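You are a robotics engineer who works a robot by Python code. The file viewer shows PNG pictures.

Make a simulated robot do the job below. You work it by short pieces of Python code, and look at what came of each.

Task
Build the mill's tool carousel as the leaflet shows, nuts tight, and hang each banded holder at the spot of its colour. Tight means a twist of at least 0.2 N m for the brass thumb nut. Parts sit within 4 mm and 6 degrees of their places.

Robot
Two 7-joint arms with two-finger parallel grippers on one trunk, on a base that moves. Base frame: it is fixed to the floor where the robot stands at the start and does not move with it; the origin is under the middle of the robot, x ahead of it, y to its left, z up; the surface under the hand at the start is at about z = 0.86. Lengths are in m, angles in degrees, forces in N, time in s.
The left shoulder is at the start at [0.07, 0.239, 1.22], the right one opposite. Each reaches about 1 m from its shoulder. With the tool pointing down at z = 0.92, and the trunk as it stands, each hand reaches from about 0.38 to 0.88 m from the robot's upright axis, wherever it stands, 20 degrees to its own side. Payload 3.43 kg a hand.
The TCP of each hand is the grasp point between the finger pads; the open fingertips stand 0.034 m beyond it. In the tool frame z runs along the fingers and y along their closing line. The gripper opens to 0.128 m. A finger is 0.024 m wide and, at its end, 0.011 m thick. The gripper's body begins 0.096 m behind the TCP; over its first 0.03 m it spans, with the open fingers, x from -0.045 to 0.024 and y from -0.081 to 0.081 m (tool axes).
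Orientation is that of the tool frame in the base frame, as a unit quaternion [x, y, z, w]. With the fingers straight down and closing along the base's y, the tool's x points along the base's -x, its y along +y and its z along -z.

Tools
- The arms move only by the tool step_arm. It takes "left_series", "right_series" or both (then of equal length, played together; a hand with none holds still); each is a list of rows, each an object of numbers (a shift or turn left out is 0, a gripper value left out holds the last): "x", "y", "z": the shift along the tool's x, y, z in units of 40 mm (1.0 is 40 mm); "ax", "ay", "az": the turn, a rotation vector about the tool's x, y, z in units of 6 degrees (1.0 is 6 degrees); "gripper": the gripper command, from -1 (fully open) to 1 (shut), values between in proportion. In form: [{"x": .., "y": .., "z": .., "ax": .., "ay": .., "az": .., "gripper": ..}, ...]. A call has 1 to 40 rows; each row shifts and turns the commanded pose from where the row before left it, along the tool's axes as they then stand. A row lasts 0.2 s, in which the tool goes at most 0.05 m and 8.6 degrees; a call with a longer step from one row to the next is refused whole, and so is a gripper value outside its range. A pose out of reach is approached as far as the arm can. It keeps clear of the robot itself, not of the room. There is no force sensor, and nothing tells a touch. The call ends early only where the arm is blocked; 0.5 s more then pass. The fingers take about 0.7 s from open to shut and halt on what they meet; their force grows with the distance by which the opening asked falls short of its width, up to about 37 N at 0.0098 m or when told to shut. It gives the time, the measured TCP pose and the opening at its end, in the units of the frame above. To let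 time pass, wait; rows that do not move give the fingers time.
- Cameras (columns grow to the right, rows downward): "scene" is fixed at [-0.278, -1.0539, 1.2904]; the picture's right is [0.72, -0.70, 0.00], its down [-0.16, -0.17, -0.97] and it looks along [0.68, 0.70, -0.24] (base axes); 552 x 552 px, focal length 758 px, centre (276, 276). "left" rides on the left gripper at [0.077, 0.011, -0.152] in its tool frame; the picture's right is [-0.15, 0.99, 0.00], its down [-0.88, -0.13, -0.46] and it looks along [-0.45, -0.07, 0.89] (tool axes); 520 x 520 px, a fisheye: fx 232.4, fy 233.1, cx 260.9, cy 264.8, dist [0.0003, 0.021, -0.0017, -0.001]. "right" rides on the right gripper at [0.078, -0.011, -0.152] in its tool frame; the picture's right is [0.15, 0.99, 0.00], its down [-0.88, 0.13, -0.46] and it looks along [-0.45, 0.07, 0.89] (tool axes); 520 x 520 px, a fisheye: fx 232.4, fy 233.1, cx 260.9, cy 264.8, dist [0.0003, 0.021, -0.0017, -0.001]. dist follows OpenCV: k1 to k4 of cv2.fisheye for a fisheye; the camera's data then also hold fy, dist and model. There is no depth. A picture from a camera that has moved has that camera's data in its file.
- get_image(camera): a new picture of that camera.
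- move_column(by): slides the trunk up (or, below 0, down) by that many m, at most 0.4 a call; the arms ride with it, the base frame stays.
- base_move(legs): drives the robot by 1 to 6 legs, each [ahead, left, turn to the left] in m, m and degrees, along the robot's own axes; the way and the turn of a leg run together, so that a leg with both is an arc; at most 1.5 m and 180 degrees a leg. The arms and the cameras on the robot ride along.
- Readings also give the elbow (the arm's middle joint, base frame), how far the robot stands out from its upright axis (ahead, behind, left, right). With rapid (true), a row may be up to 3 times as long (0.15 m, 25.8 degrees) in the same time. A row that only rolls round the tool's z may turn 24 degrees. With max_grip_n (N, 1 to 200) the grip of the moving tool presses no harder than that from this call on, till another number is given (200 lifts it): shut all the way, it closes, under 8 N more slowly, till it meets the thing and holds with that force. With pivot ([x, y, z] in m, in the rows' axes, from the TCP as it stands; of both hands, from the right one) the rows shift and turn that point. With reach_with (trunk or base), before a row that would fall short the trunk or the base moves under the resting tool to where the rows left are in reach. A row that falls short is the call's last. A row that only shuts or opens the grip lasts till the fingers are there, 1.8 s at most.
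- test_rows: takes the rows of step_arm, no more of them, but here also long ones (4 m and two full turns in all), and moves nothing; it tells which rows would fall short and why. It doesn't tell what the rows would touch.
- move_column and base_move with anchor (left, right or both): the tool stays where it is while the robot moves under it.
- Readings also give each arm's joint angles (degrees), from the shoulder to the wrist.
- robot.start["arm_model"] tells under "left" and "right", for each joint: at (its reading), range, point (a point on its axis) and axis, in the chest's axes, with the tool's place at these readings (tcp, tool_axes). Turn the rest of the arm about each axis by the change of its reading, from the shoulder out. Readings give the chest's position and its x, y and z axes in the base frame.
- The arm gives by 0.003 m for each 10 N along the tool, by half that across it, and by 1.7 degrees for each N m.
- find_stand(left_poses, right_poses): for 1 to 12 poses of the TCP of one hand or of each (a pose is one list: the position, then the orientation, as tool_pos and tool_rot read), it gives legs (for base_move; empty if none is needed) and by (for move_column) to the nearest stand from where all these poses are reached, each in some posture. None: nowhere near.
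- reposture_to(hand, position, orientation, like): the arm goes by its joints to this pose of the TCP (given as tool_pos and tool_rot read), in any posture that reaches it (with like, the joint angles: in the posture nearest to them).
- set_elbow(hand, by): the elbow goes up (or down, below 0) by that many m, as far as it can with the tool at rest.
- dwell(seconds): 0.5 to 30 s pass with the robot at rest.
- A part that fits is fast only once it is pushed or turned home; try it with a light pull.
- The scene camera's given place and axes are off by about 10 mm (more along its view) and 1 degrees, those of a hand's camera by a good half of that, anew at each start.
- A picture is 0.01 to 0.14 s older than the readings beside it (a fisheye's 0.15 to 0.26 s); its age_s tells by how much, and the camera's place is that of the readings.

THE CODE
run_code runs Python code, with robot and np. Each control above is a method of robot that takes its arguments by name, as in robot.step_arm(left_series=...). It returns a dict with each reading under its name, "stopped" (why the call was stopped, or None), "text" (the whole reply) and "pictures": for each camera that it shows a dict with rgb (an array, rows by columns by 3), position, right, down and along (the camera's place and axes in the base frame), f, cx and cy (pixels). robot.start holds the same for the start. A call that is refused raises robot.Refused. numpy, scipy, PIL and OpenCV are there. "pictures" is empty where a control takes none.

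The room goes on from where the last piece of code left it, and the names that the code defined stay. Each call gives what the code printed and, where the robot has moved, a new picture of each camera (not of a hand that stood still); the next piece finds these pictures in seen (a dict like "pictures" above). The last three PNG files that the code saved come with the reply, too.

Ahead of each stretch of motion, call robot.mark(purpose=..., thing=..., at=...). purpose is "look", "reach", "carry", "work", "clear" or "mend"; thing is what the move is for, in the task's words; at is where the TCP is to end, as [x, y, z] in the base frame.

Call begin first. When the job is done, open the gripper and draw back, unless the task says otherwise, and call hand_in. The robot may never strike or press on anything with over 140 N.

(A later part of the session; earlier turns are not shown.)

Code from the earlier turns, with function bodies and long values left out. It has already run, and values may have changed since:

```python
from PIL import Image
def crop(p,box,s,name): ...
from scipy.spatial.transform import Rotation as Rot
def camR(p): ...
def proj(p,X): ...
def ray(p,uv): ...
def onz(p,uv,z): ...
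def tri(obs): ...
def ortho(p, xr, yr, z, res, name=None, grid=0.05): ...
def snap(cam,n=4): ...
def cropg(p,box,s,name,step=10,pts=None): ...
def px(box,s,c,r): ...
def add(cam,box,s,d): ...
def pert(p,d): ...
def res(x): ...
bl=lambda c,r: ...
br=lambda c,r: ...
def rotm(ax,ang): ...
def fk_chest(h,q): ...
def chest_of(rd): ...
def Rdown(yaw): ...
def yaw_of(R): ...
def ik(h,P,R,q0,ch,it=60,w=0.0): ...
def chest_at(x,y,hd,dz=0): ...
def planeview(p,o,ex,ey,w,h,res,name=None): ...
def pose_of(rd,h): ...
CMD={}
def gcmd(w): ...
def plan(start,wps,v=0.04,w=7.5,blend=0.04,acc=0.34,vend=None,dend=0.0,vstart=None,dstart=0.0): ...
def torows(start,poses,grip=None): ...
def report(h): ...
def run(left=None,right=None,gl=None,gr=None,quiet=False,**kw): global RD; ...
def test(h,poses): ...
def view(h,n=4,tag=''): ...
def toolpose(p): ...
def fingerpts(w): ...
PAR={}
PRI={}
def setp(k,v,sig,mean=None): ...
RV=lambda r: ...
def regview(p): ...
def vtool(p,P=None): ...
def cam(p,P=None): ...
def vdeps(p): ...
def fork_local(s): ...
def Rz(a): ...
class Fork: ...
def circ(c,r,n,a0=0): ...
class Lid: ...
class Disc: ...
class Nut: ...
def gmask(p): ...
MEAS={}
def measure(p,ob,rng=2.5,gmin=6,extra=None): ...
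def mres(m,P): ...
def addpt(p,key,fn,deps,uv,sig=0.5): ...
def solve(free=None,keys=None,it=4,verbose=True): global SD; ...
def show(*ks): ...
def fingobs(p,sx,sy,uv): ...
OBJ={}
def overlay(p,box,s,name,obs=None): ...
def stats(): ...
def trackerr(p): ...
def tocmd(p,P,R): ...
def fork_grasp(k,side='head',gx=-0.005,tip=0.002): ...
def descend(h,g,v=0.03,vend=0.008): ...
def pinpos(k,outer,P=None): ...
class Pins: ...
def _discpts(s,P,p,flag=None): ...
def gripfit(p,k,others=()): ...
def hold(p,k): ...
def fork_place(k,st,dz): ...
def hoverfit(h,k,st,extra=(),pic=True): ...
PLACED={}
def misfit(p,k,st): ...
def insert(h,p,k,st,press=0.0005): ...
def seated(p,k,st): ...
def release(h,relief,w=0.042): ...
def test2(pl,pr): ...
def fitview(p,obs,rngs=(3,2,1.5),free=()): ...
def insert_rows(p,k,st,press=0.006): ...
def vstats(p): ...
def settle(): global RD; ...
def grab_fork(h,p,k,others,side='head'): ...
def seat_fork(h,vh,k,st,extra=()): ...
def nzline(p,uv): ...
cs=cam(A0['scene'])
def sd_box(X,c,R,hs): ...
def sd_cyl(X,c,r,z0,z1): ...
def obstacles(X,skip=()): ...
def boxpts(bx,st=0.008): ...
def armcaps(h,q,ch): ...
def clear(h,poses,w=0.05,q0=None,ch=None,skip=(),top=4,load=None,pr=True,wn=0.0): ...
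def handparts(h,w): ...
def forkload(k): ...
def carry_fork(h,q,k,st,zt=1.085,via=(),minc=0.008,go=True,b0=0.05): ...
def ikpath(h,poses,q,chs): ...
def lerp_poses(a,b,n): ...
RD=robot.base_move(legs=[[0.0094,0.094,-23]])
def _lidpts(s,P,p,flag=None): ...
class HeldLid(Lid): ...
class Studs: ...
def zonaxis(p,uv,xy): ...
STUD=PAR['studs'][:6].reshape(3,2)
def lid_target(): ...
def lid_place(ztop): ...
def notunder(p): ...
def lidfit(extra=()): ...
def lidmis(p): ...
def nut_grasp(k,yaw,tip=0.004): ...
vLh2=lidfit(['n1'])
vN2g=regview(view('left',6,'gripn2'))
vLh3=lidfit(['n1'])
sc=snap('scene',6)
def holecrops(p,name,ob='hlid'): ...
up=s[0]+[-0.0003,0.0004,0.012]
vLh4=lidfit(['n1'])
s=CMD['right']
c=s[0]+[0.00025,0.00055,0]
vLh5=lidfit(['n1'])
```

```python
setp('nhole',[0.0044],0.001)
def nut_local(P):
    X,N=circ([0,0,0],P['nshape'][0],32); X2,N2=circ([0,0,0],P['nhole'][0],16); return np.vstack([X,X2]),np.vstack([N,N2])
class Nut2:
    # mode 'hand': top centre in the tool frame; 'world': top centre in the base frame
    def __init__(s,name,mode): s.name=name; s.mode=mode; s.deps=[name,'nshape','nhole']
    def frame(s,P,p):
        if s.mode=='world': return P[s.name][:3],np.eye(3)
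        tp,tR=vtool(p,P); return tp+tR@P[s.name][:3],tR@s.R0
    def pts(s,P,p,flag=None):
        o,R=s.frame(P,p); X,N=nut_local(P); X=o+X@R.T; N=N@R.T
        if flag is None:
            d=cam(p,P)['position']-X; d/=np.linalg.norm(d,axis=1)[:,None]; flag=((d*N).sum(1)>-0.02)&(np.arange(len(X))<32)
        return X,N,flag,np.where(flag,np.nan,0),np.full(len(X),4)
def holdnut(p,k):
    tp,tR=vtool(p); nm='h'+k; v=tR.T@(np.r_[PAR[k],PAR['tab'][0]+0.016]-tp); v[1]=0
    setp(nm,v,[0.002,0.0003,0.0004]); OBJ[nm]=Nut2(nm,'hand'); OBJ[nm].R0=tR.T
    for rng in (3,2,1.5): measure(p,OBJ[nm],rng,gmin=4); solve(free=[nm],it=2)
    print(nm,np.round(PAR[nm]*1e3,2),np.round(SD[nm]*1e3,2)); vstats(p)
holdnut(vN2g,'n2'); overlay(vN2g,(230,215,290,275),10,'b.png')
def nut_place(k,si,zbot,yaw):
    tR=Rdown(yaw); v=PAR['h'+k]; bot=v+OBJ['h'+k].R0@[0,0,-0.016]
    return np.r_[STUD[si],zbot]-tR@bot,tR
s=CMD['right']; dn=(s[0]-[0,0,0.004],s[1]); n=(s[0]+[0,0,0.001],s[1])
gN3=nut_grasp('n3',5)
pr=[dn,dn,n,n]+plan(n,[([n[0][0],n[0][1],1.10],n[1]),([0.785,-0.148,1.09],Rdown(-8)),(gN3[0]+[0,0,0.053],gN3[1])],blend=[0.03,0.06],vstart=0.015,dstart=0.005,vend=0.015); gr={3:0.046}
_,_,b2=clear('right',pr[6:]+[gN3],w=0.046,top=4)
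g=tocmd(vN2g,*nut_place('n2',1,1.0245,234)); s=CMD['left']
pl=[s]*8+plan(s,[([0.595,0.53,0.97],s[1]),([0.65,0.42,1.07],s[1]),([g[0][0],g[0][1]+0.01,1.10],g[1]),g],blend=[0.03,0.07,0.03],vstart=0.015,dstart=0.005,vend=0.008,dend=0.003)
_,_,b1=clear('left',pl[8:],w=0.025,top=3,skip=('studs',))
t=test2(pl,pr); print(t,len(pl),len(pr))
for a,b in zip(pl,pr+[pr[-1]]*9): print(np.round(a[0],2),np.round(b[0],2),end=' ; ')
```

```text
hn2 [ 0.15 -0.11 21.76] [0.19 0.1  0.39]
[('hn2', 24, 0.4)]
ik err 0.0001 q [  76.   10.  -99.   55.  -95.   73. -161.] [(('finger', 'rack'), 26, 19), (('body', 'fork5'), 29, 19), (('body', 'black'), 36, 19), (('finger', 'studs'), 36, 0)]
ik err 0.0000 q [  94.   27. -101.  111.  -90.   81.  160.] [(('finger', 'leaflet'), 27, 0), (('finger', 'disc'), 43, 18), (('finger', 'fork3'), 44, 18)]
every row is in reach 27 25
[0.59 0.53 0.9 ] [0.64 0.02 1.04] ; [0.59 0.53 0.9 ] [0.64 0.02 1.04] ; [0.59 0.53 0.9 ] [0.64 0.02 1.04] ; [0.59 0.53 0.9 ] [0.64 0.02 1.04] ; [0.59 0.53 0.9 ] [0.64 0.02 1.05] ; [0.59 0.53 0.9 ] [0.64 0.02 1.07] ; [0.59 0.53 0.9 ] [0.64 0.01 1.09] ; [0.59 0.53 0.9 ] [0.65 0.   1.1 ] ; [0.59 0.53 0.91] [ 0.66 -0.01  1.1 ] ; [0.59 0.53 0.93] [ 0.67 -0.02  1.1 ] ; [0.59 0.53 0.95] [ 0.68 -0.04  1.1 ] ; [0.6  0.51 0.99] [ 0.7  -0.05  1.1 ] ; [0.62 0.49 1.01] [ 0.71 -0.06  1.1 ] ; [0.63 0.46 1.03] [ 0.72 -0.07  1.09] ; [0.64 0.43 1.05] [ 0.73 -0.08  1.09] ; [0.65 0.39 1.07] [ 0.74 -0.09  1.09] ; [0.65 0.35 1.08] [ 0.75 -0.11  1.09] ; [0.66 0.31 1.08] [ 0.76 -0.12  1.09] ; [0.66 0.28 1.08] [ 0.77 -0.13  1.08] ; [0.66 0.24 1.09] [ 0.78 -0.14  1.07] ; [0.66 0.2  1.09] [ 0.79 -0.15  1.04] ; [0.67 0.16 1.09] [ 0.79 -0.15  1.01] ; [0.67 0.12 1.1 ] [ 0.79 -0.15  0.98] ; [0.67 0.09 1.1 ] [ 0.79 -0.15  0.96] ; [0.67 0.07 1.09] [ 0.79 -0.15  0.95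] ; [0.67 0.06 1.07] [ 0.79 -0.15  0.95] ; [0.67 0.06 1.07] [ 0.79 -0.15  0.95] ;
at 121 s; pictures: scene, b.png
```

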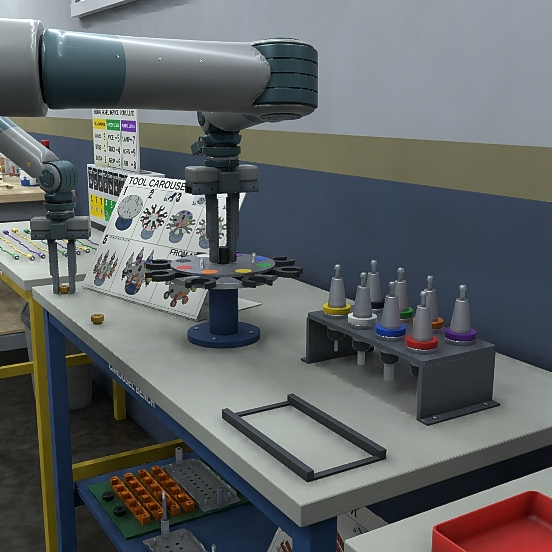

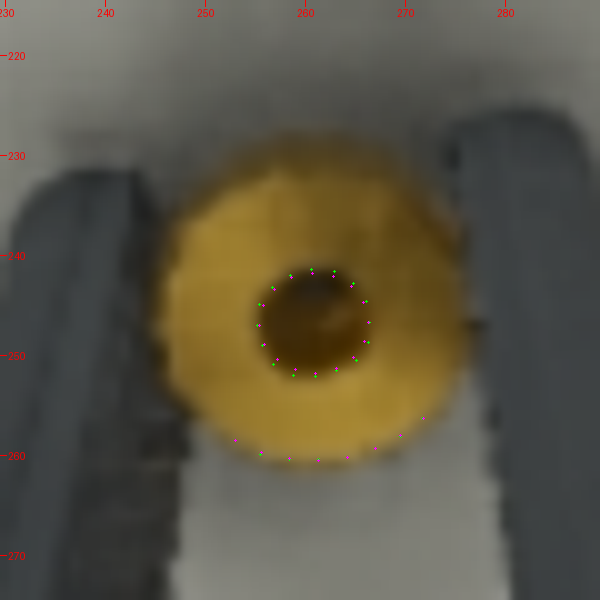

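```python
o,R=OBJ['hlid'].frame(PAR,vLh5)
setp('lidp',np.r_[o,np.arctan2(R[1,0],R[0,0])],[0.0004,0.0004,0.0004,0.006]); OBJ['lidp']=Lid('lidp'); OBJ['lidp'].deps.append('lholes')
_obst0=obstacles
NUTS={}
def obstacles(X,skip=()):
    o=_obst0(X,skip); l=PAR['lidp']
    o['lid']=sd_cyl(X,l,0.098,0.998,l[2]); o['knob']=sd_cyl(X,l,0.0125,l[2],l[2]+0.031)
    for i in NUTS: o['nut%d'%i]=sd_cyl(X,STUD[i],0.013,l[2],l[2]+0.017)
    return {k:v for k,v in o.items() if k not in skip}
clear('left',pl[8:],w=0.025,top=3,skip=('studs',))
robot.mark(purpose="carry",thing="brass thumb nut",at=list(map(float,g[0])))
run(left=pl+[pl[-1]]*2,right=pr,gr=gr)
def lidvis(p):
    def f(X,uv,K):
        c=cam(p)['position']; ok=np.ones(len(X),bool); l=PAR['lidp']
        for cen,r,zs in [(l,0.0145,(1.005,1.015,1.025,1.034))]+[(STUD[i],0.016 if i in NUTS else 0.007,(1.004,1.012,1.02)) for i in range(3)]:
            for z in zs:
                t=(z-c[2])/(X[:,2]-c[2]); ok&=np.linalg.norm((c+(X-c)*t[:,None])[:,:2]-cen[:2],axis=1)>r
        return ok
    return f
def forkvis(p):
    def f(X,uv,K):
        c=cam(p)['position']; ok=np.ones(len(X),bool); l=PAR['lidp']
        for z in (l[2],0.998):
            t=(z-c[2])/(X[:,2]-c[2]); ok&=np.linalg.norm((c+(X-c)*t[:,None])[:,:2]-l[:2],axis=1)>0.1015
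        return ok
    return f
def carfit(h,held=None,tag='car',n=6,extra=(),rngs=(4,3,2,1.5),fvis=None):
    p=regview(view(h,n,tag))
    for rng in rngs:
        measure(p,OBJ['lidp'],rng,extra=lidvis(p) if fvis is None else (lambda X,uv,K:lidvis(p)(X,uv,K)&fvis(p)(X,uv,K)))
        for o in PLACED.values(): measure(p,OBJ[o],rng,extra=forkvis(p) if fvis is None else (lambda X,uv,K:forkvis(p)(X,uv,K)&fvis(p)(X,uv,K)))
        for o in extra: measure(p,OBJ[o],rng)
        if held: measure(p,OBJ[held],min(rng,3),gmin=4)
        solve(free=[p['id']]+([held] if held else []),it=2)
    return p
def nutmis(p,k,si):
    o,R=OBJ['h'+k].frame(PAR,p); b=o-0.016*R[:,2]
    print('nut bottom-stud',np.round((b[:2]-STUD[si])*1e3,2),'zbot %.4f'%b[2],'tilt',np.round(np.degrees(R[:2,2]),2),'held',np.round(PAR['h'+k]*1e3,2),'trk',np.round(trackerr(p)[0]*1e3,2))
vn=carfit('left','hn2'); nutmis(vn,'n2',1); vstats(vn); overlay(vn,(100,70,420,340),4,'a.png')
vN3=regview(view('right',6,'pren3')); fitview(vN3,['n3'],(4,3,2,1.5)); show(vN3['id'])
```

```text
ik err 0.0000 q [  94.   27. -101.  111.  -90.   81.  160.] [(('finger', 'leaflet'), 27, 0), (('finger', 'lid'), 28, 18), (('finger', 'knob'), 32, 18)]
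rows 29 clock 128.2
left pos [0.6734 0.065  1.0637] yaw -126.4 err mm [ 2.2  4.1 -1.5] deg [ 0.02  0.11 -0.07] w 0.0243 q [92.0, 28.7, -98.2, 113.0, -91.3, 82.9, 160.9] elb [0.7321, 0.3948, 1.349]
right pos [ 0.792  -0.1541  0.9495] yaw 5.2 err mm [ 1.1 -0.1  0.5] deg [-0.12  0.22  0.16] w 0.0464 q [80.8, 12.2, -97.7, 61.8, -93.7, 77.3, -157.3] elb [0.4793, -0.2744, 1.2658]
nut bottom-stud [ 0.83 -0.79] zbot 1.0260 tilt [-0.02 -0.41] held [ 0.08 -0.13 21.69] trk [ 1.27  2.96 -1.5 ]
[('lidp', 45, 0.23), ('p2', 52, 0.18), ('p1', 44, 0.13), ('p4', 50, 0.16), ('p3', 52, 0.17), ('p5', 10, 0.25), ('hn2', 23, 0.61)]
v53 [-0.0005 -0.0003 -0.0008 -0.0004  0.0008  0.    ] +- [0.0003 0.0002 0.0005 0.0019 0.0019 0.002 ]
at 128 s; pictures: scene, right, left, a.png
```

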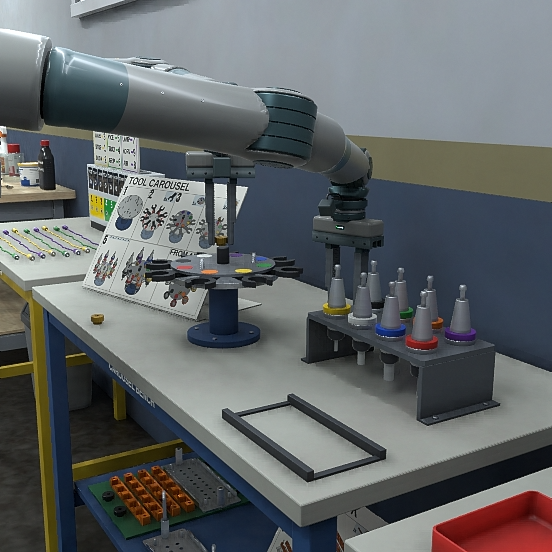

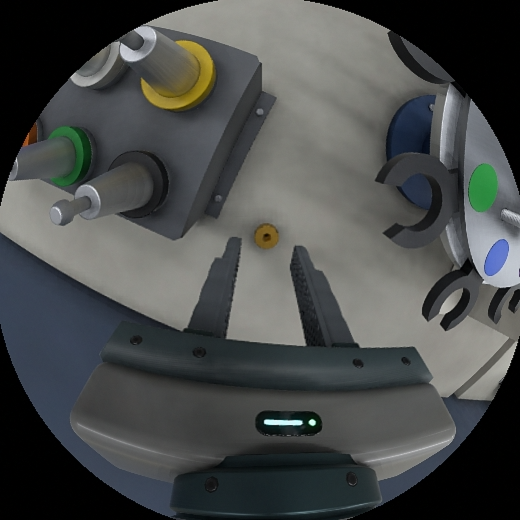

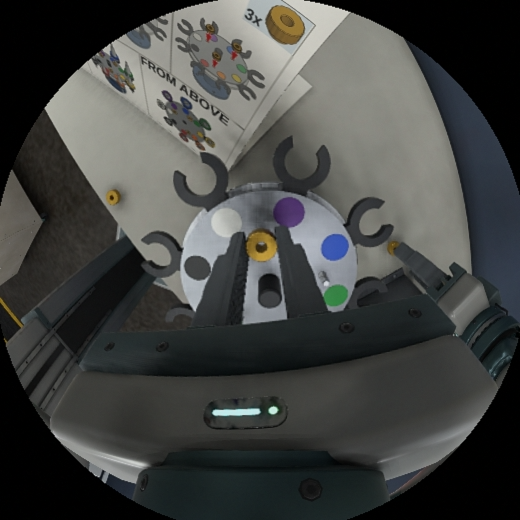

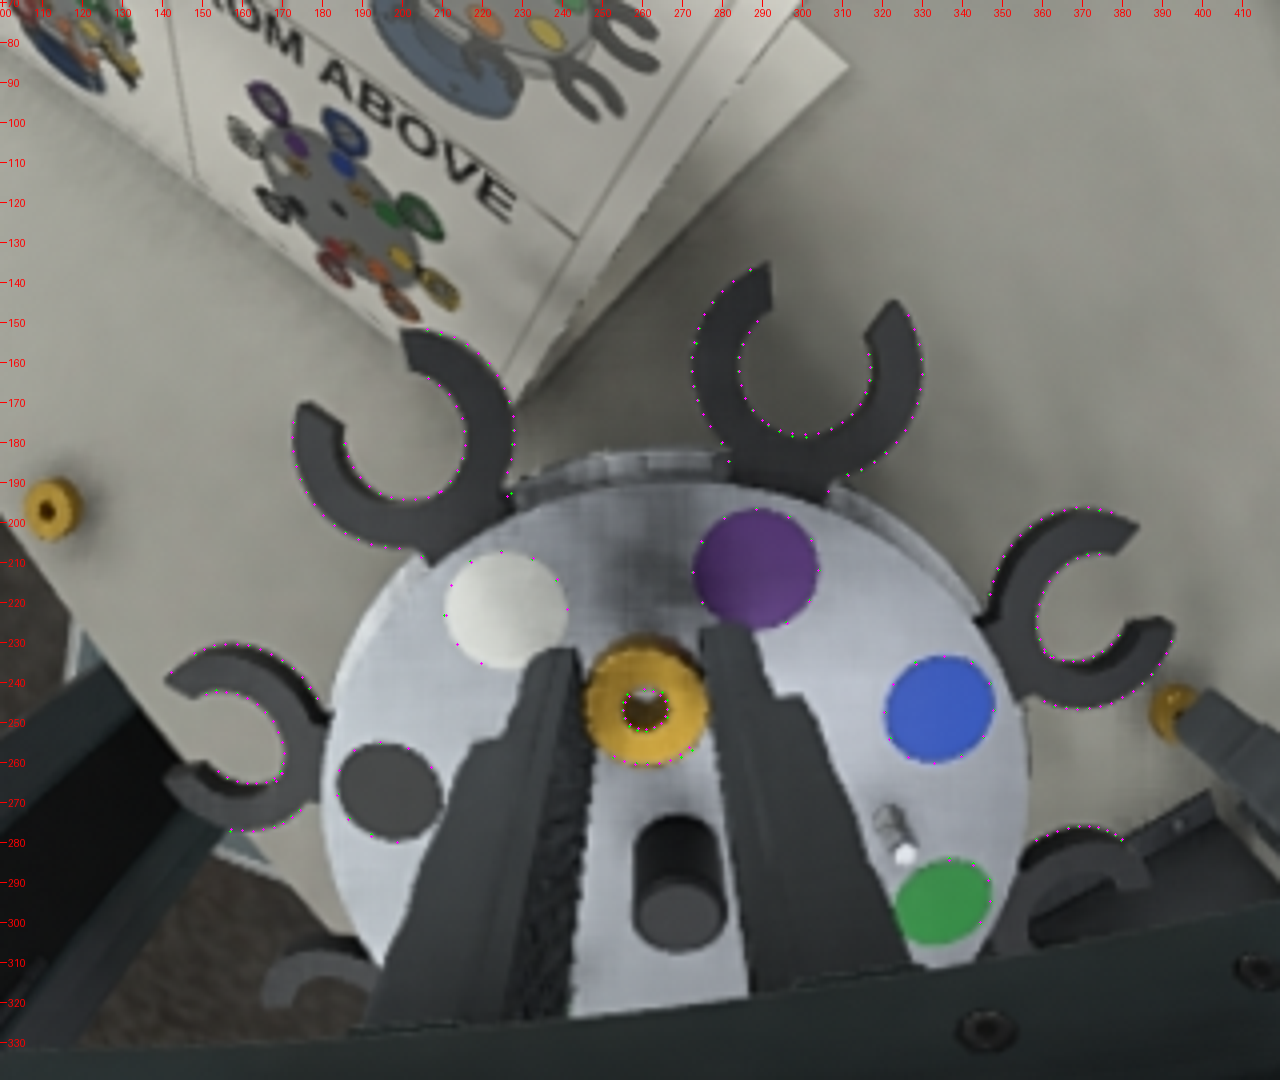

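```python
PAR['nhole'][:]=0.0046; PRI['nhole'][0][:]=0.0046
MEAS.pop((vn['id'],'hn2')); solve(free=[vn['id'],'hn2','lidp','nhole'],it=2); nutmis(vn,'n2',1); show('lidp','nhole')
g1=tocmd(vn,*nut_place('n2',1,1.0235,234)); g2=tocmd(vn,*nut_place('n2',1,1.0155,234))
pl=[g1,g1]+[(g1[0]+(g2[0]-g1[0])*t,g2[1]) for t in (0.25,0.5,0.75,1.0)]
gN=tocmd(vN3,*nut_grasp('n3',5)); pr=descend('right',gN); n=max(len(pl),len(pr))
robot.mark(purpose="carry",thing="brass thumb nut",at=list(map(float,g2[0])))
run(left=pl+[pl[-1]]*(n+1-len(pl)),right=pr+[pr[-1]]*(n+1-len(pr)),gr={n:0})
vn1=carfit('left'); nutmis(vn1,'n2',1); cropg(vn1,(220,205,310,295),8,'a.png')
vN3g=regview(view('right',6,'gripn3')); holdnut(vN3g,'n3'); overlay(vN3g,(235,225,300,290),10,'b.png')
```

```text
nut bottom-stud [ 0.87 -0.79] zbot 1.0258 tilt [-0.01 -0.39] held [ 0.05 -0.13 21.93] trk [ 1.33  2.99 -1.48]
lidp [0.6376 0.0179 1.0034 2.9119] +- [0.0001 0.0001 0.0002 0.0012]
nhole [0.0047] +- [0.0001]
rows 7 clock 130.9
left pos [0.6704 0.0653 1.054 ] yaw -125.8 err mm [ 0.1  3.4 -0.9] deg [-0.2  -0.19  0.15] w 0.0243 q [91.1, 28.8, -98.6, 113.7, -93.1, 82.2, 162.3] elb [0.7319, 0.3969, 1.3406]
right pos [ 0.7911 -0.1529  0.898 ] yaw 4.9 err mm [ 0.6 -0.1  1.7] deg [-0.19 -0.07  0.06] w 0.0247 q [76.8, 10.8, -98.9, 58.4, -95.8, 73.2, -158.5] elb [0.4806, -0.2625, 1.2366]
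nut bottom-stud [-0.71  0.4 ] zbot 1.0160 tilt [-0.44  0.06] held [ 0.05 -0.13 21.93] trk [ 0.38  3.53 -0.99]
hn3 [-1.29  0.31 24.1 ] [0.22 0.12 0.39]
[('hn3', 23, 0.52)]
at 131 s; pictures: scene, right, left, a.png, b.png
```

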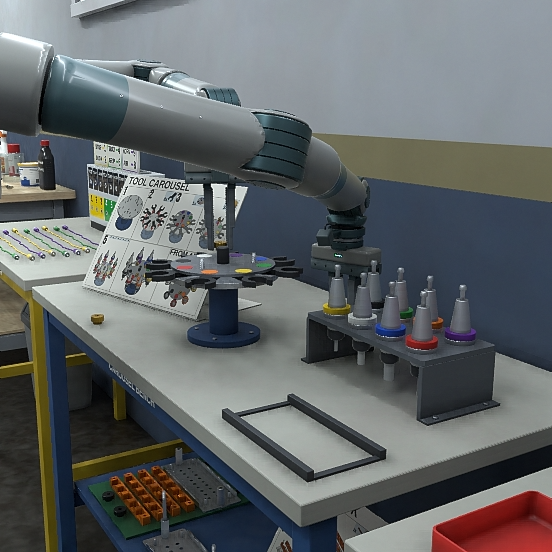

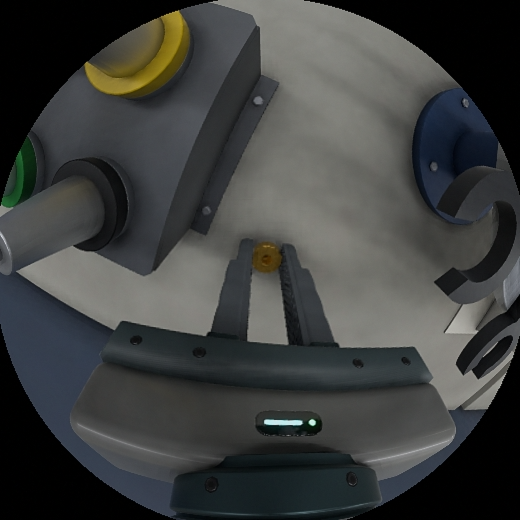

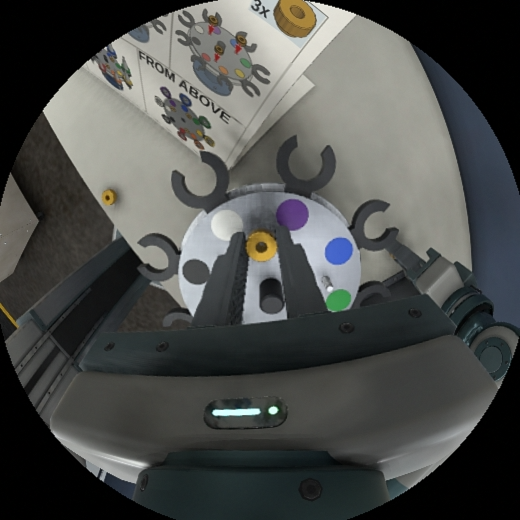

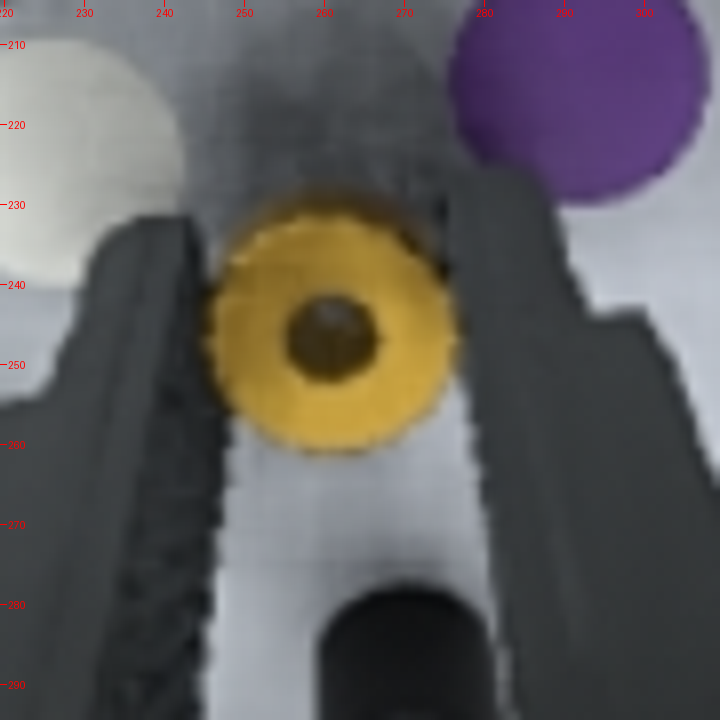

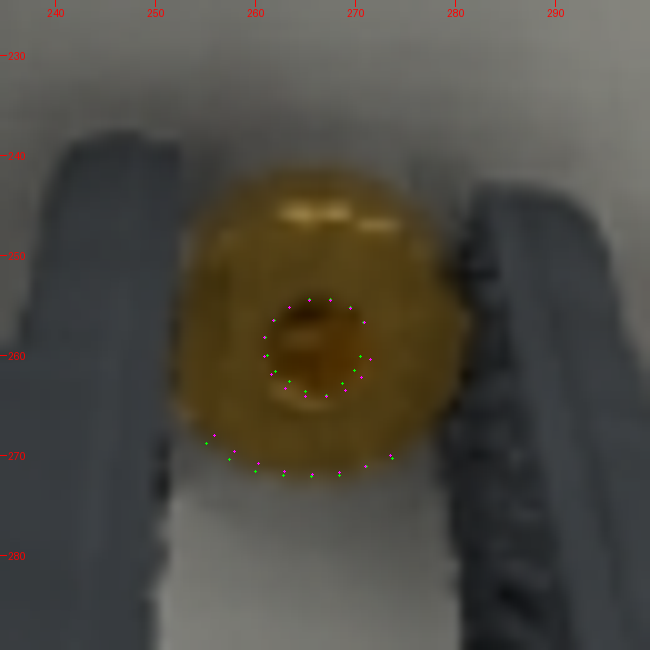

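```python
s=CMD['left']; d=np.array([0.0004,-0.0002,-0.006])
robot.mark(purpose="carry",thing="brass thumb nut",at=list(map(float,s[0]+d)))
run(left=[(s[0]+d*t,s[1]) for t in (0.33,0.67,1,1,1,1)])
vn2=carfit('left'); nutmis(vn2,'n2',1); cropg(vn2,(220,205,310,295),8,'a.png')
```

```text
rows 6 clock 132.1
left pos [0.6717 0.0657 1.0488] yaw -125.7 err mm [ 1.   4.  -0.1] deg [-0.1  -0.14  0.25] w 0.0243 q [90.5, 28.8, -98.9, 113.3, -93.5, 81.9, 161.9] elb [0.7323, 0.3953, 1.3373]
nut bottom-stud [-0.27  0.5 ] zbot 1.0098 tilt [-0.29 -0.03] held [ 0.05 -0.13 21.93] trk [ 0.52  3.78 -1.16]
at 132 s; pictures: scene, left, a.png
```

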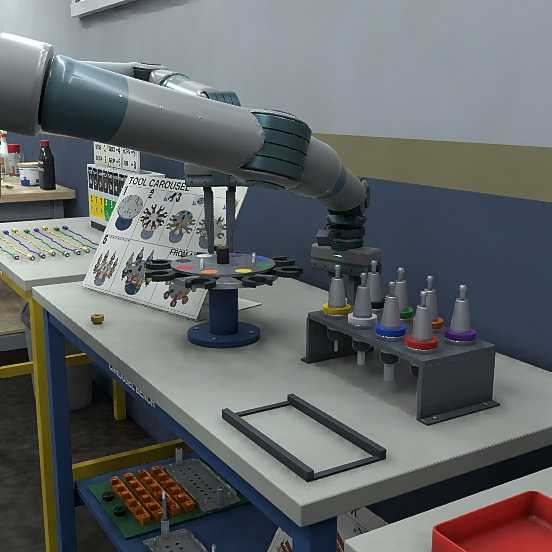

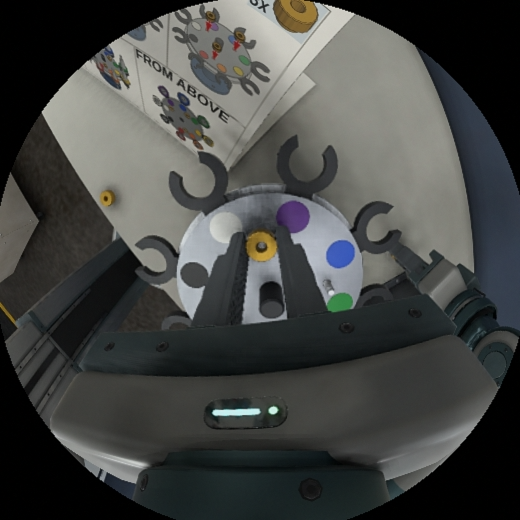

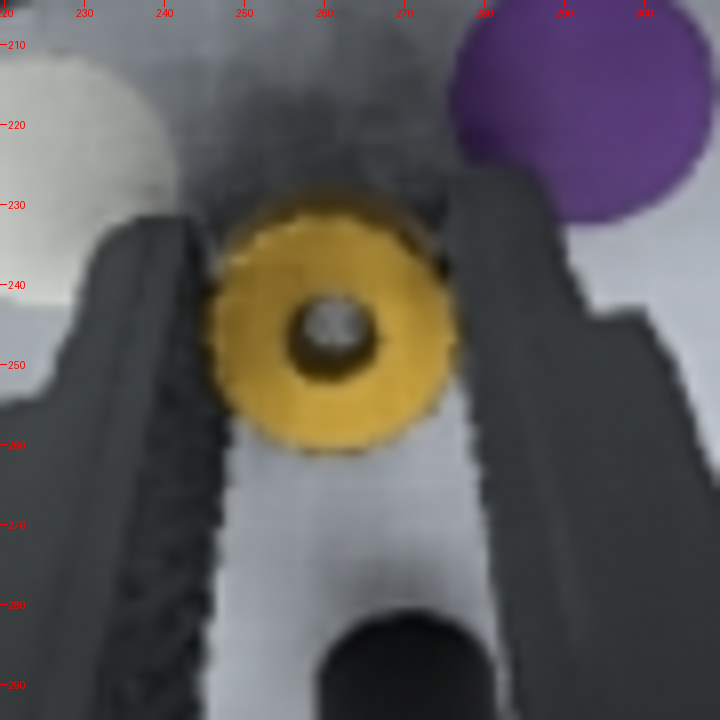

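```python
s=CMD['left']; d=np.array([0.0001,-0.0003,-0.007])
robot.mark(purpose="carry",thing="brass thumb nut",at=list(map(float,s[0]+d)))
run(left=[(s[0]+d*t,s[1]) for t in (0.33,0.67,1,1,1,1)])
vn3=carfit('left'); nutmis(vn3,'n2',1); cropg(vn3,(220,205,310,295),8,'a.png')
```

```text
rows 6 clock 133.4
left pos [0.6707 0.065  1.0463] yaw -125.7 err mm [-0.1  3.6  4.4] deg [-0.2  -0.19  0.25] w 0.0242 q [90.3, 28.6, -99.6, 113.1, -94.1, 81.2, 162.0] elb [0.7323, 0.3956, 1.3402]
nut bottom-stud [-0.09 -0.01] zbot 1.0080 tilt [-0.46  0.07] held [ 0.05 -0.13 21.93] trk [0.49 3.63 3.98]
at 133 s; pictures: scene, a.png
```

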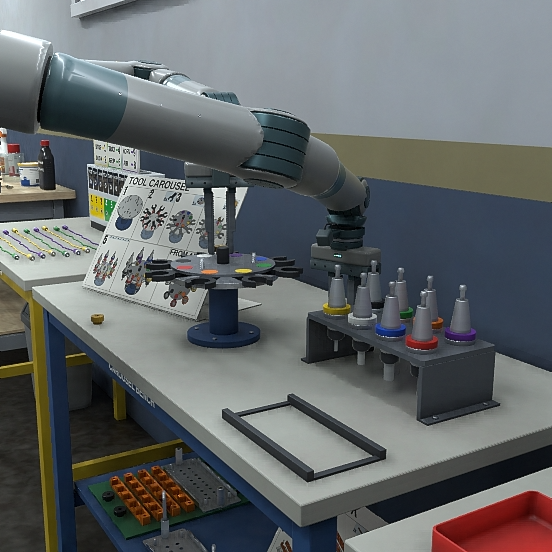

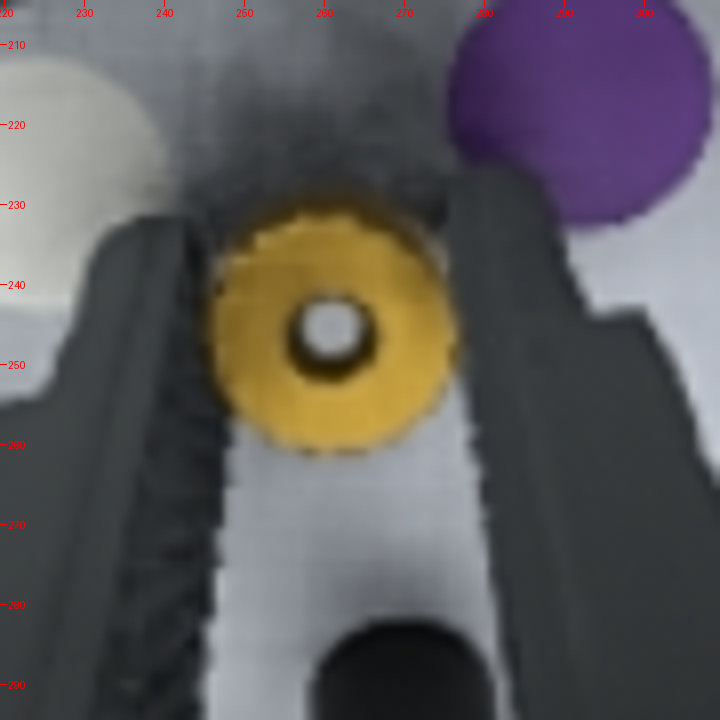

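```python
def rollposes(start,total,mx=23.5):
    sg=np.sign(total); T=abs(total); n=int(np.ceil((T-44)/mx)); steps=[9,18]+[(T-44)/n]*n+[17] if T>70 else [T/np.ceil(T/12)]*int(np.ceil(T/12))
    return [(start[0],start[1]@Rz(np.radians(sg*a))) for a in np.cumsum(steps)]
_torows0=torows
def torows(start,poses,grip=None):
    rows=_torows0(start,poses,grip)
    return [{k:(v if abs(v)>1e-7 or k=='gripper' else 0.0) for k,v in r.items()} for r in rows]
s=CMD['left']; e=(s[0]+[0,0,0.002],s[1])
pl=[e]+rollposes(e,326); print(test('left',pl))
robot.mark(purpose="work",thing="brass thumb nut",at=list(map(float,e[0])))
run(left=pl+[pl[-1]]*3)
def yawlag(p): return np.degrees(Rot.from_matrix(trackerr(p)[1]).as_rotvec())
vn4=carfit('left','hn2'); nutmis(vn4,'n2',1); print(np.round(yawlag(vn3),2),np.round(yawlag(vn4),2)); cropg(vn4,(220,205,310,295),8,'a.png')
```

```text
every row is in reach
rows 19 clock 137.3
left pos [0.6717 0.0653 1.0449] yaw -91.8 err mm [0.9 3.9 1. ] deg [-0.27 -0.2   0.21] w 0.0245 q [94.8, 27.9, -104.7, 113.2, -91.6, 76.8, -163.8] elb [0.7333, 0.3881, 1.361]
nut bottom-stud [-0.05 -0.12] zbot 1.0069 tilt [-0.16  0.06] held [ 2.000e-02 -1.000e-01  2.186e+01] trk [0.72 3.61 0.85]
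[-0.32 -0.27  0.24] [-0.33 -0.07  0.5 ]
at 137 s; pictures: scene, left, a.png
```

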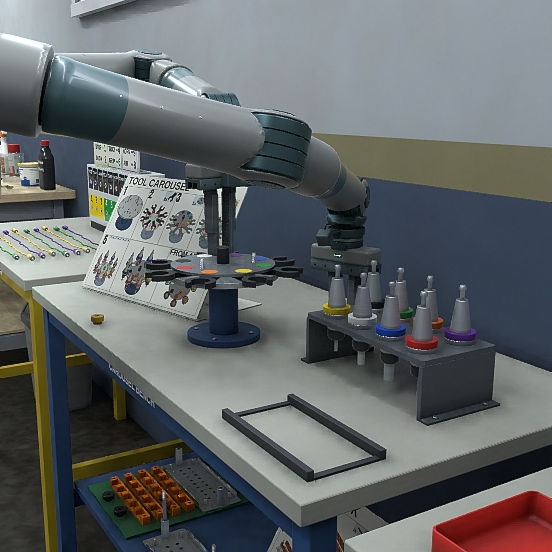

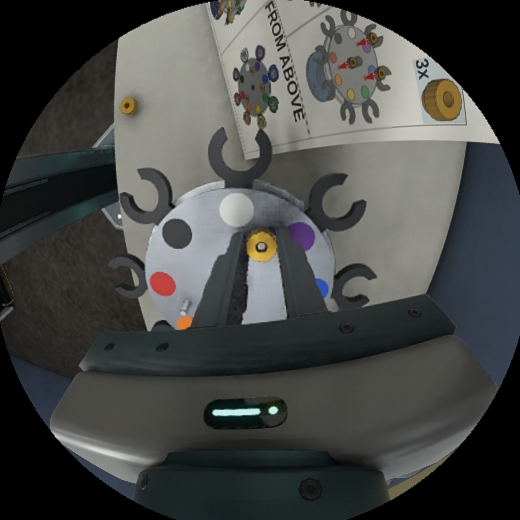

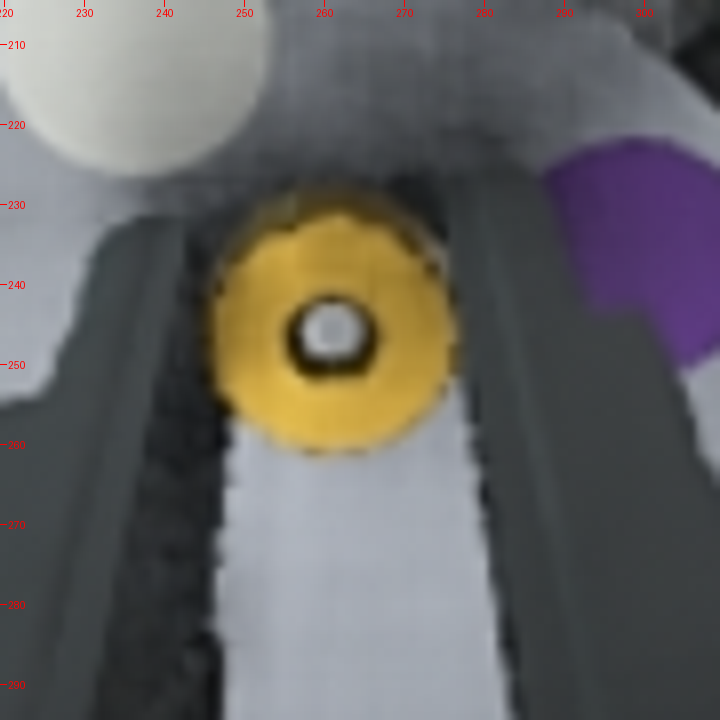

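```python
def nutheight(p,si,z0):
    nm='nw'+p['id']; setp(nm,np.r_[STUD[si],z0+0.016],[0.0002,0.0002,0.003]); ob=Nut2(nm,'world'); OBJ[nm]=ob
    for rng in (3,2,1.5): measure(p,ob,rng,gmin=4); solve(free=[nm],it=2)
    MEAS.pop((p['id'],nm),None)
    return PAR[nm][2]-0.016
def stroke(h,back,fwd,tail=3):
    s=CMD[h]; b=rollposes(s,-back); e=b[-1]; f=rollposes(e,fwd)
    ps=[s]+b+[e,e]+f+[f[-1]]*tail; gd={0:0.037,len(b)+2:0}
    robot.mark(purpose="work",thing="brass thumb nut",at=list(map(float,s[0])))
    run(**{h:ps,'g'+h[0]:gd},quiet=True)
    print('q7',RD[h+'_joint angles'][6],'w',RD[h+'_gripper_width'],'clock',RD['clock'])
def nutlook(h,si,z0,name='a.png'):
    p=carfit(h); z=nutheight(p,si,z0); tp,tR=vtool(p)
    print('nut bottom %.4f'%z,'tips %.4f'%(tp[2]-0.034),'axis off',np.round(((tp+0.03*tR[:,2])[:2]-STUD[si])*1e3,2),'trk',np.round(trackerr(p)[0]*1e3,2),'lag',np.round(yawlag(p),2))
    u=(261,246) if h=='left' else (266,258); cropg(p,(u[0]-35,u[1]-35,u[0]+35,u[1]+35),8,name); return p,z
print(nutheight(vn3,1,1.008),nutheight(vn4,1,1.007))
z=1.0069
for i in range(3):
    stroke('left',326,326); p,z=nutlook('left',1,z-0.0011,'abc'[i]+'.png')
    if RD['stopped'] or z<1.0037: break
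```

```text
1.0087849183009776 1.0080361401894704
q7 -164.1 w 0.0239 clock 145.7
nut bottom 1.0066 tips 1.0079 axis off [0.06 0.65] trk [ 0.78  4.38 -2.01] lag [-0.25  0.    0.1 ]
q7 -164.2 w 0.024 clock 153.8
nut bottom 1.0060 tips 1.0075 axis off [ 0.06 -0.31] trk [ 0.83  3.34 -2.41] lag [-0.11  0.11  0.02]
q7 -164.2 w 0.0241 clock 162.0
nut bottom 1.0046 tips 1.0073 axis off [ 0.  -0.6] trk [ 0.74  3.1  -2.64] lag [-0.19  0.04  0.01]
at 162 s; pictures: scene, left, a.png, b.png, c.png
```

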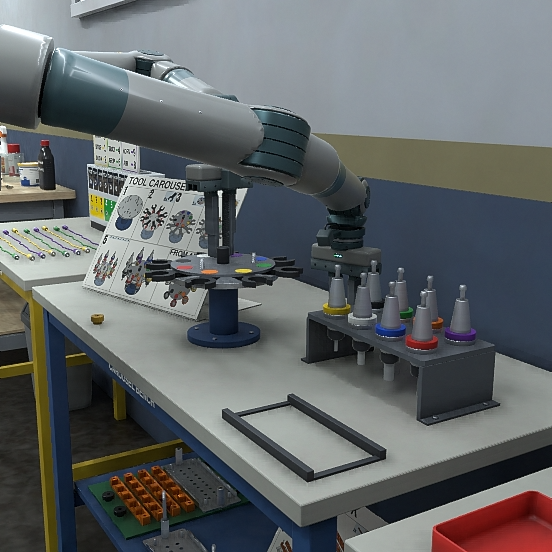

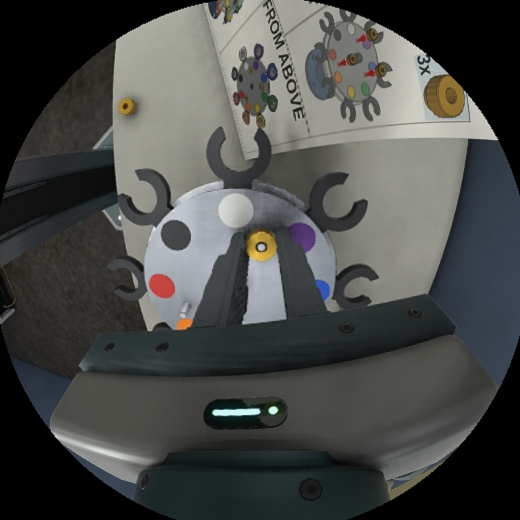

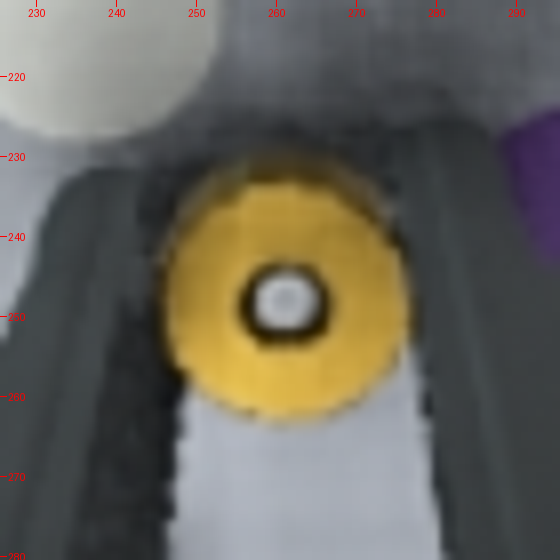

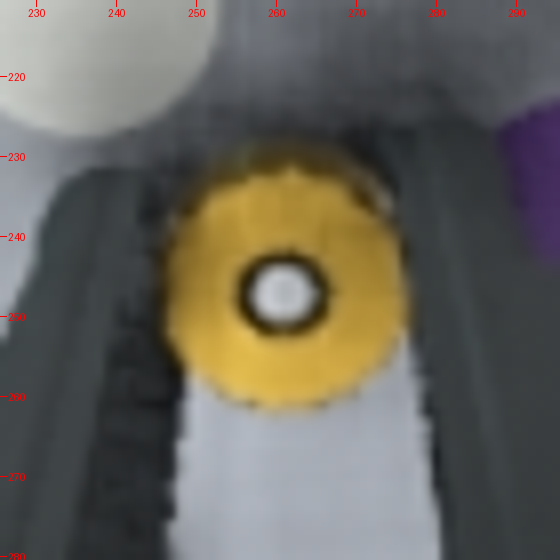

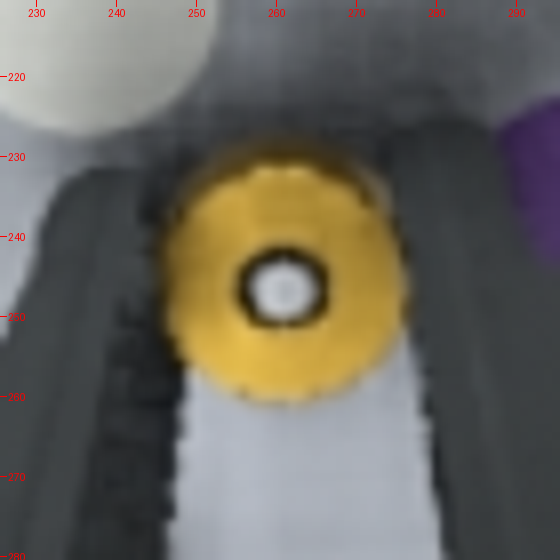

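```python
stroke('left',270,190); p,z=nutlook('left',1,1.004); report('left')
```

```text
q7 -84.1 w 0.024 clock 168.7
nut bottom 1.0043 tips 1.0082 axis off [-2.01  0.38] trk [-1.12  4.07 -1.71] lag [-0.18  0.33  0.59]
left pos [0.6694 0.0662 1.0417] yaw -11.8 err mm [-1.4  4.8 -2.2] deg [-0.19  0.36  0.17] w 0.024 q [91.4, 28.3, -102.4, 112.7, -93.5, 78.5, -84.1] elb [0.7337, 0.392, 1.35]
at 169 s; pictures: scene, left, a.png
```

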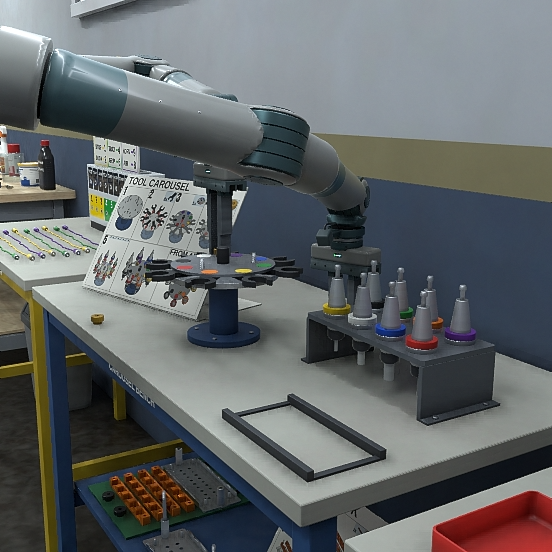

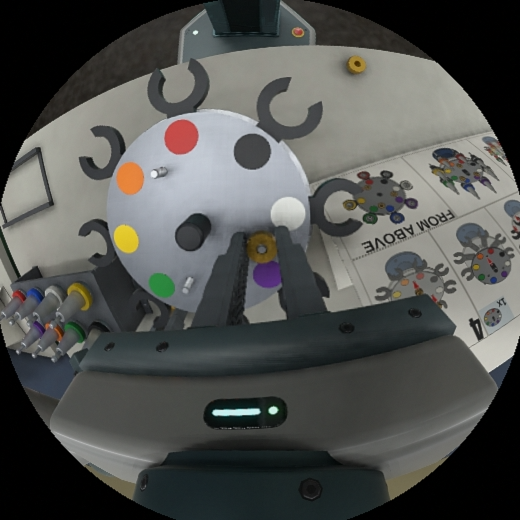

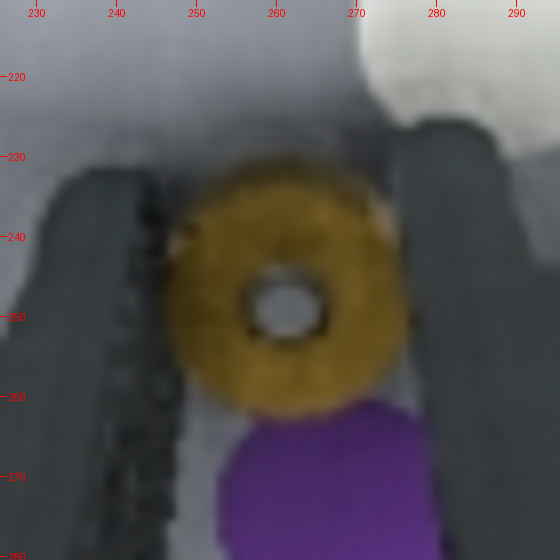

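```python
pA=p
s=CMD['left']; f=rollposes(s,80)
robot.mark(purpose="work",thing="brass thumb nut",at=list(map(float,s[0])))
run(left=f+[f[-1]]*3); p,z=nutlook('left',1,1.004)
```

```text
rows 8 clock 170.4
left pos [0.6718 0.0645 1.0433] yaw -91.6 err mm [ 1.   3.1 -0.6] deg [-0.26  0.28  0.37] w 0.0249 q [92.1, 28.1, -103.7, 112.7, -93.5, 77.3, -164.0] elb [0.7334, 0.3917, 1.3567]
nut bottom 1.0045 tips 1.0086 axis off [ 0.05 -0.3 ] trk [ 0.87  3.48 -1.34] lag [-0.37  0.2   0.62]
at 170 s; pictures: scene, left, a.png
```

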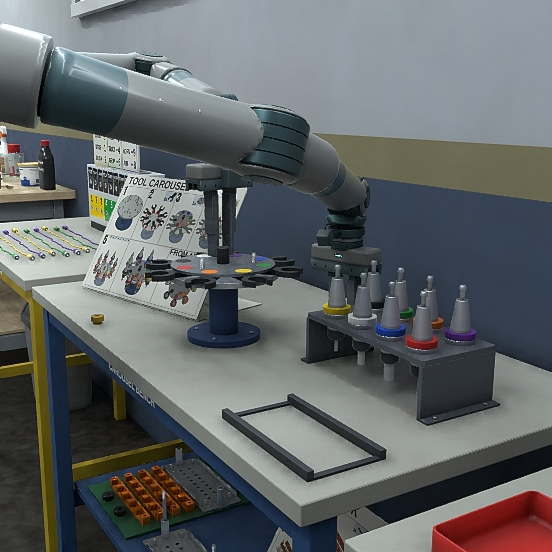

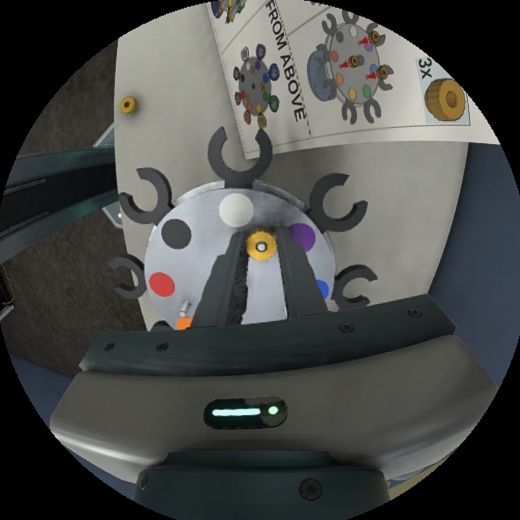

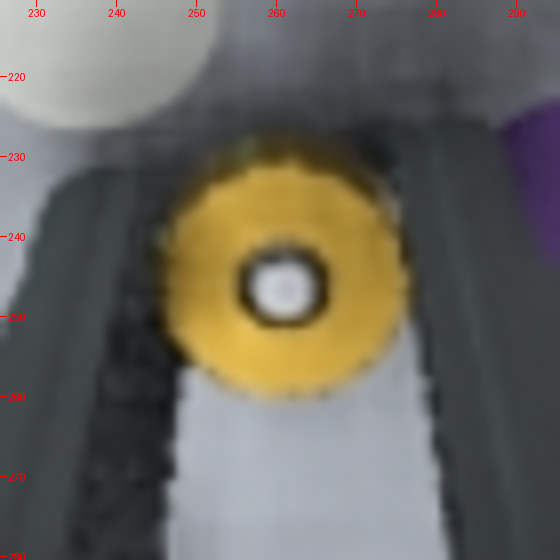

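```python
pB=p; s=CMD['left']
robot.mark(purpose="clear",thing="brass thumb nut",at=list(map(float,s[0])))
run(left=[s,s,s],gl={0:0.04}); p,z=nutlook('left',1,1.004)
print('spring back deg',yawlag(pB)[2]-yawlag(p)[2],'-> Nm',(yawlag(pB)[2]-yawlag(p)[2])/1.7)
sc=snap('scene',6); cropg(sc,(195,225,255,275),14,'b.png')
```

```text
rows 3 clock 171.4
left pos [0.6707 0.065  1.0429] yaw -91.6 err mm [-0.1  3.6 -1. ] deg [-0.34  0.37  0.37] w 0.0399 q [92.1, 28.2, -103.6, 112.8, -93.5, 77.3, -164.0] elb [0.7334, 0.3917, 1.3567]
nut bottom 1.0041 tips 1.0087 axis off [-0.95  0.26] trk [-0.11  4.05 -1.26] lag [-0.37  0.22  0.29]
spring back deg 0.3229778103736342 -> Nm 0.18998694727860838
at 171 s; pictures: scene, left, a.png, b.png
```

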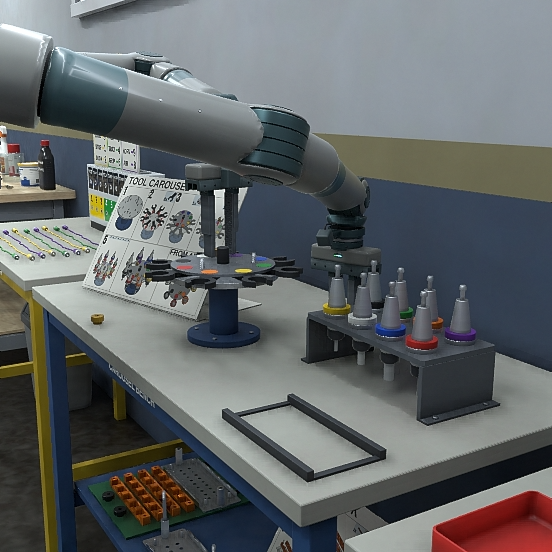

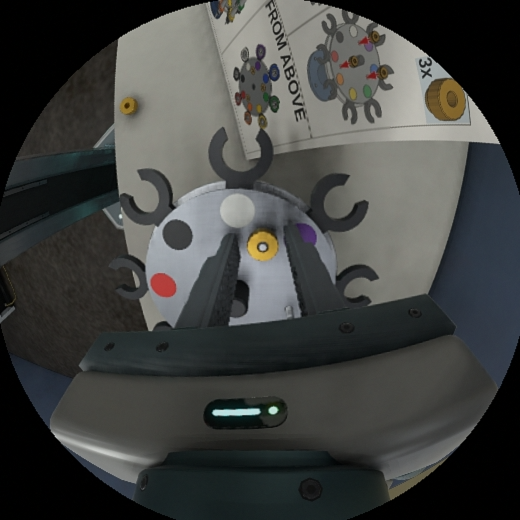

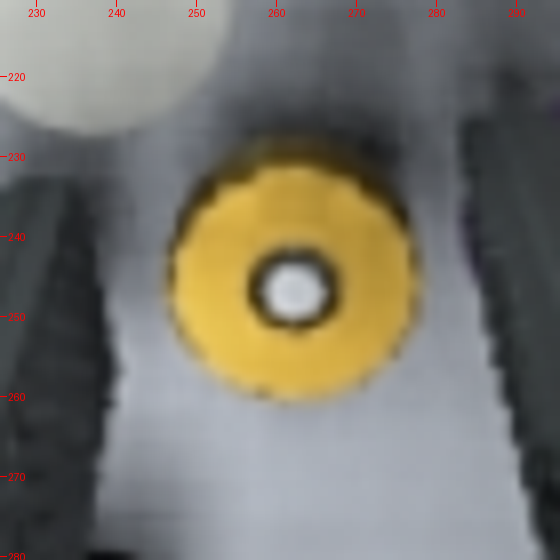

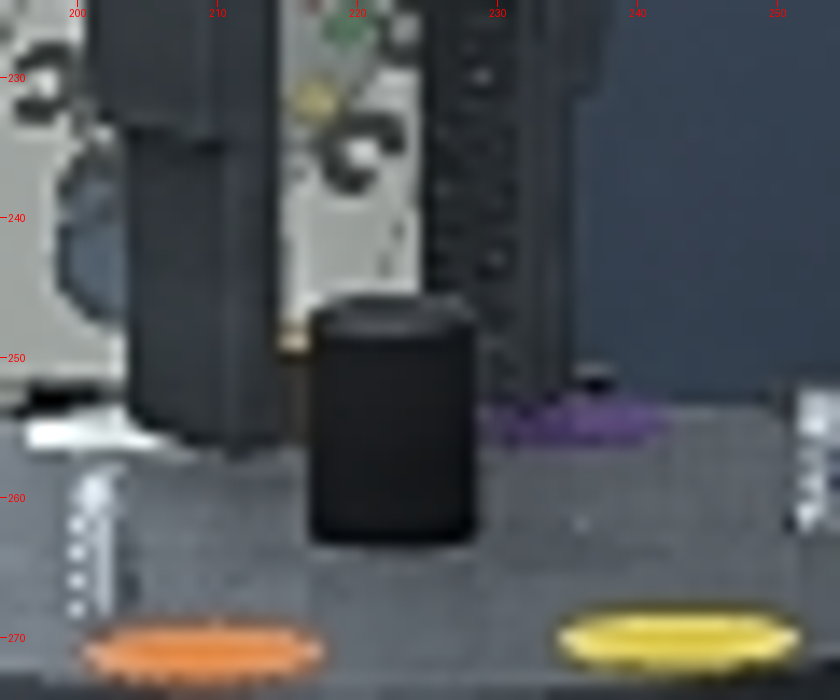

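```python
def lagpic(h):
    p=carfit(h,n=3,rngs=(2.5,1.5)); return p
s=CMD['left']
robot.mark(purpose="work",thing="brass thumb nut",at=list(map(float,s[0])))
run(left=[s],gl={0:0},quiet=True); p=lagpic('left'); print('closed',np.round(yawlag(p),2),RD['left_gripper_width'],RD['left_joint angles'][6])
for a in (1.0,1.5,2.0):
    s=CMD['left']; e=(s[0],s[1]@Rz(np.radians(a)))
    run(left=[e,e,e],quiet=True); p=lagpic('left'); print(a,np.round(yawlag(p),2),np.round(trackerr(p)[0]*1e3,2),RD['left_gripper_width'],RD['left_joint angles'][6],RD['clock'])
RD=robot.dwell(seconds=1.0); p=lagpic('left'); print('dwell',np.round(yawlag(p),2),RD['left_gripper_width'],RD['left_joint angles'][6])
```

```text
closed [-0.12  0.    0.32] 0.0251 -163.8
1.0 [-0.05  0.02  0.88] [ 0.81  3.96 -1.31] 0.0251 -164.4 172.7
1.5 [ 0.05 -0.04  0.67] [ 0.74  3.49 -1.27] 0.025 -166.2 173.4
2.0 [-0.   -0.07  0.63] [ 0.74  3.81 -1.31] 0.025 -168.1 174.3
dwell [ 0.09 -0.09  0.22] 0.025 -168.3
at 175 s; pictures: scene, left
```

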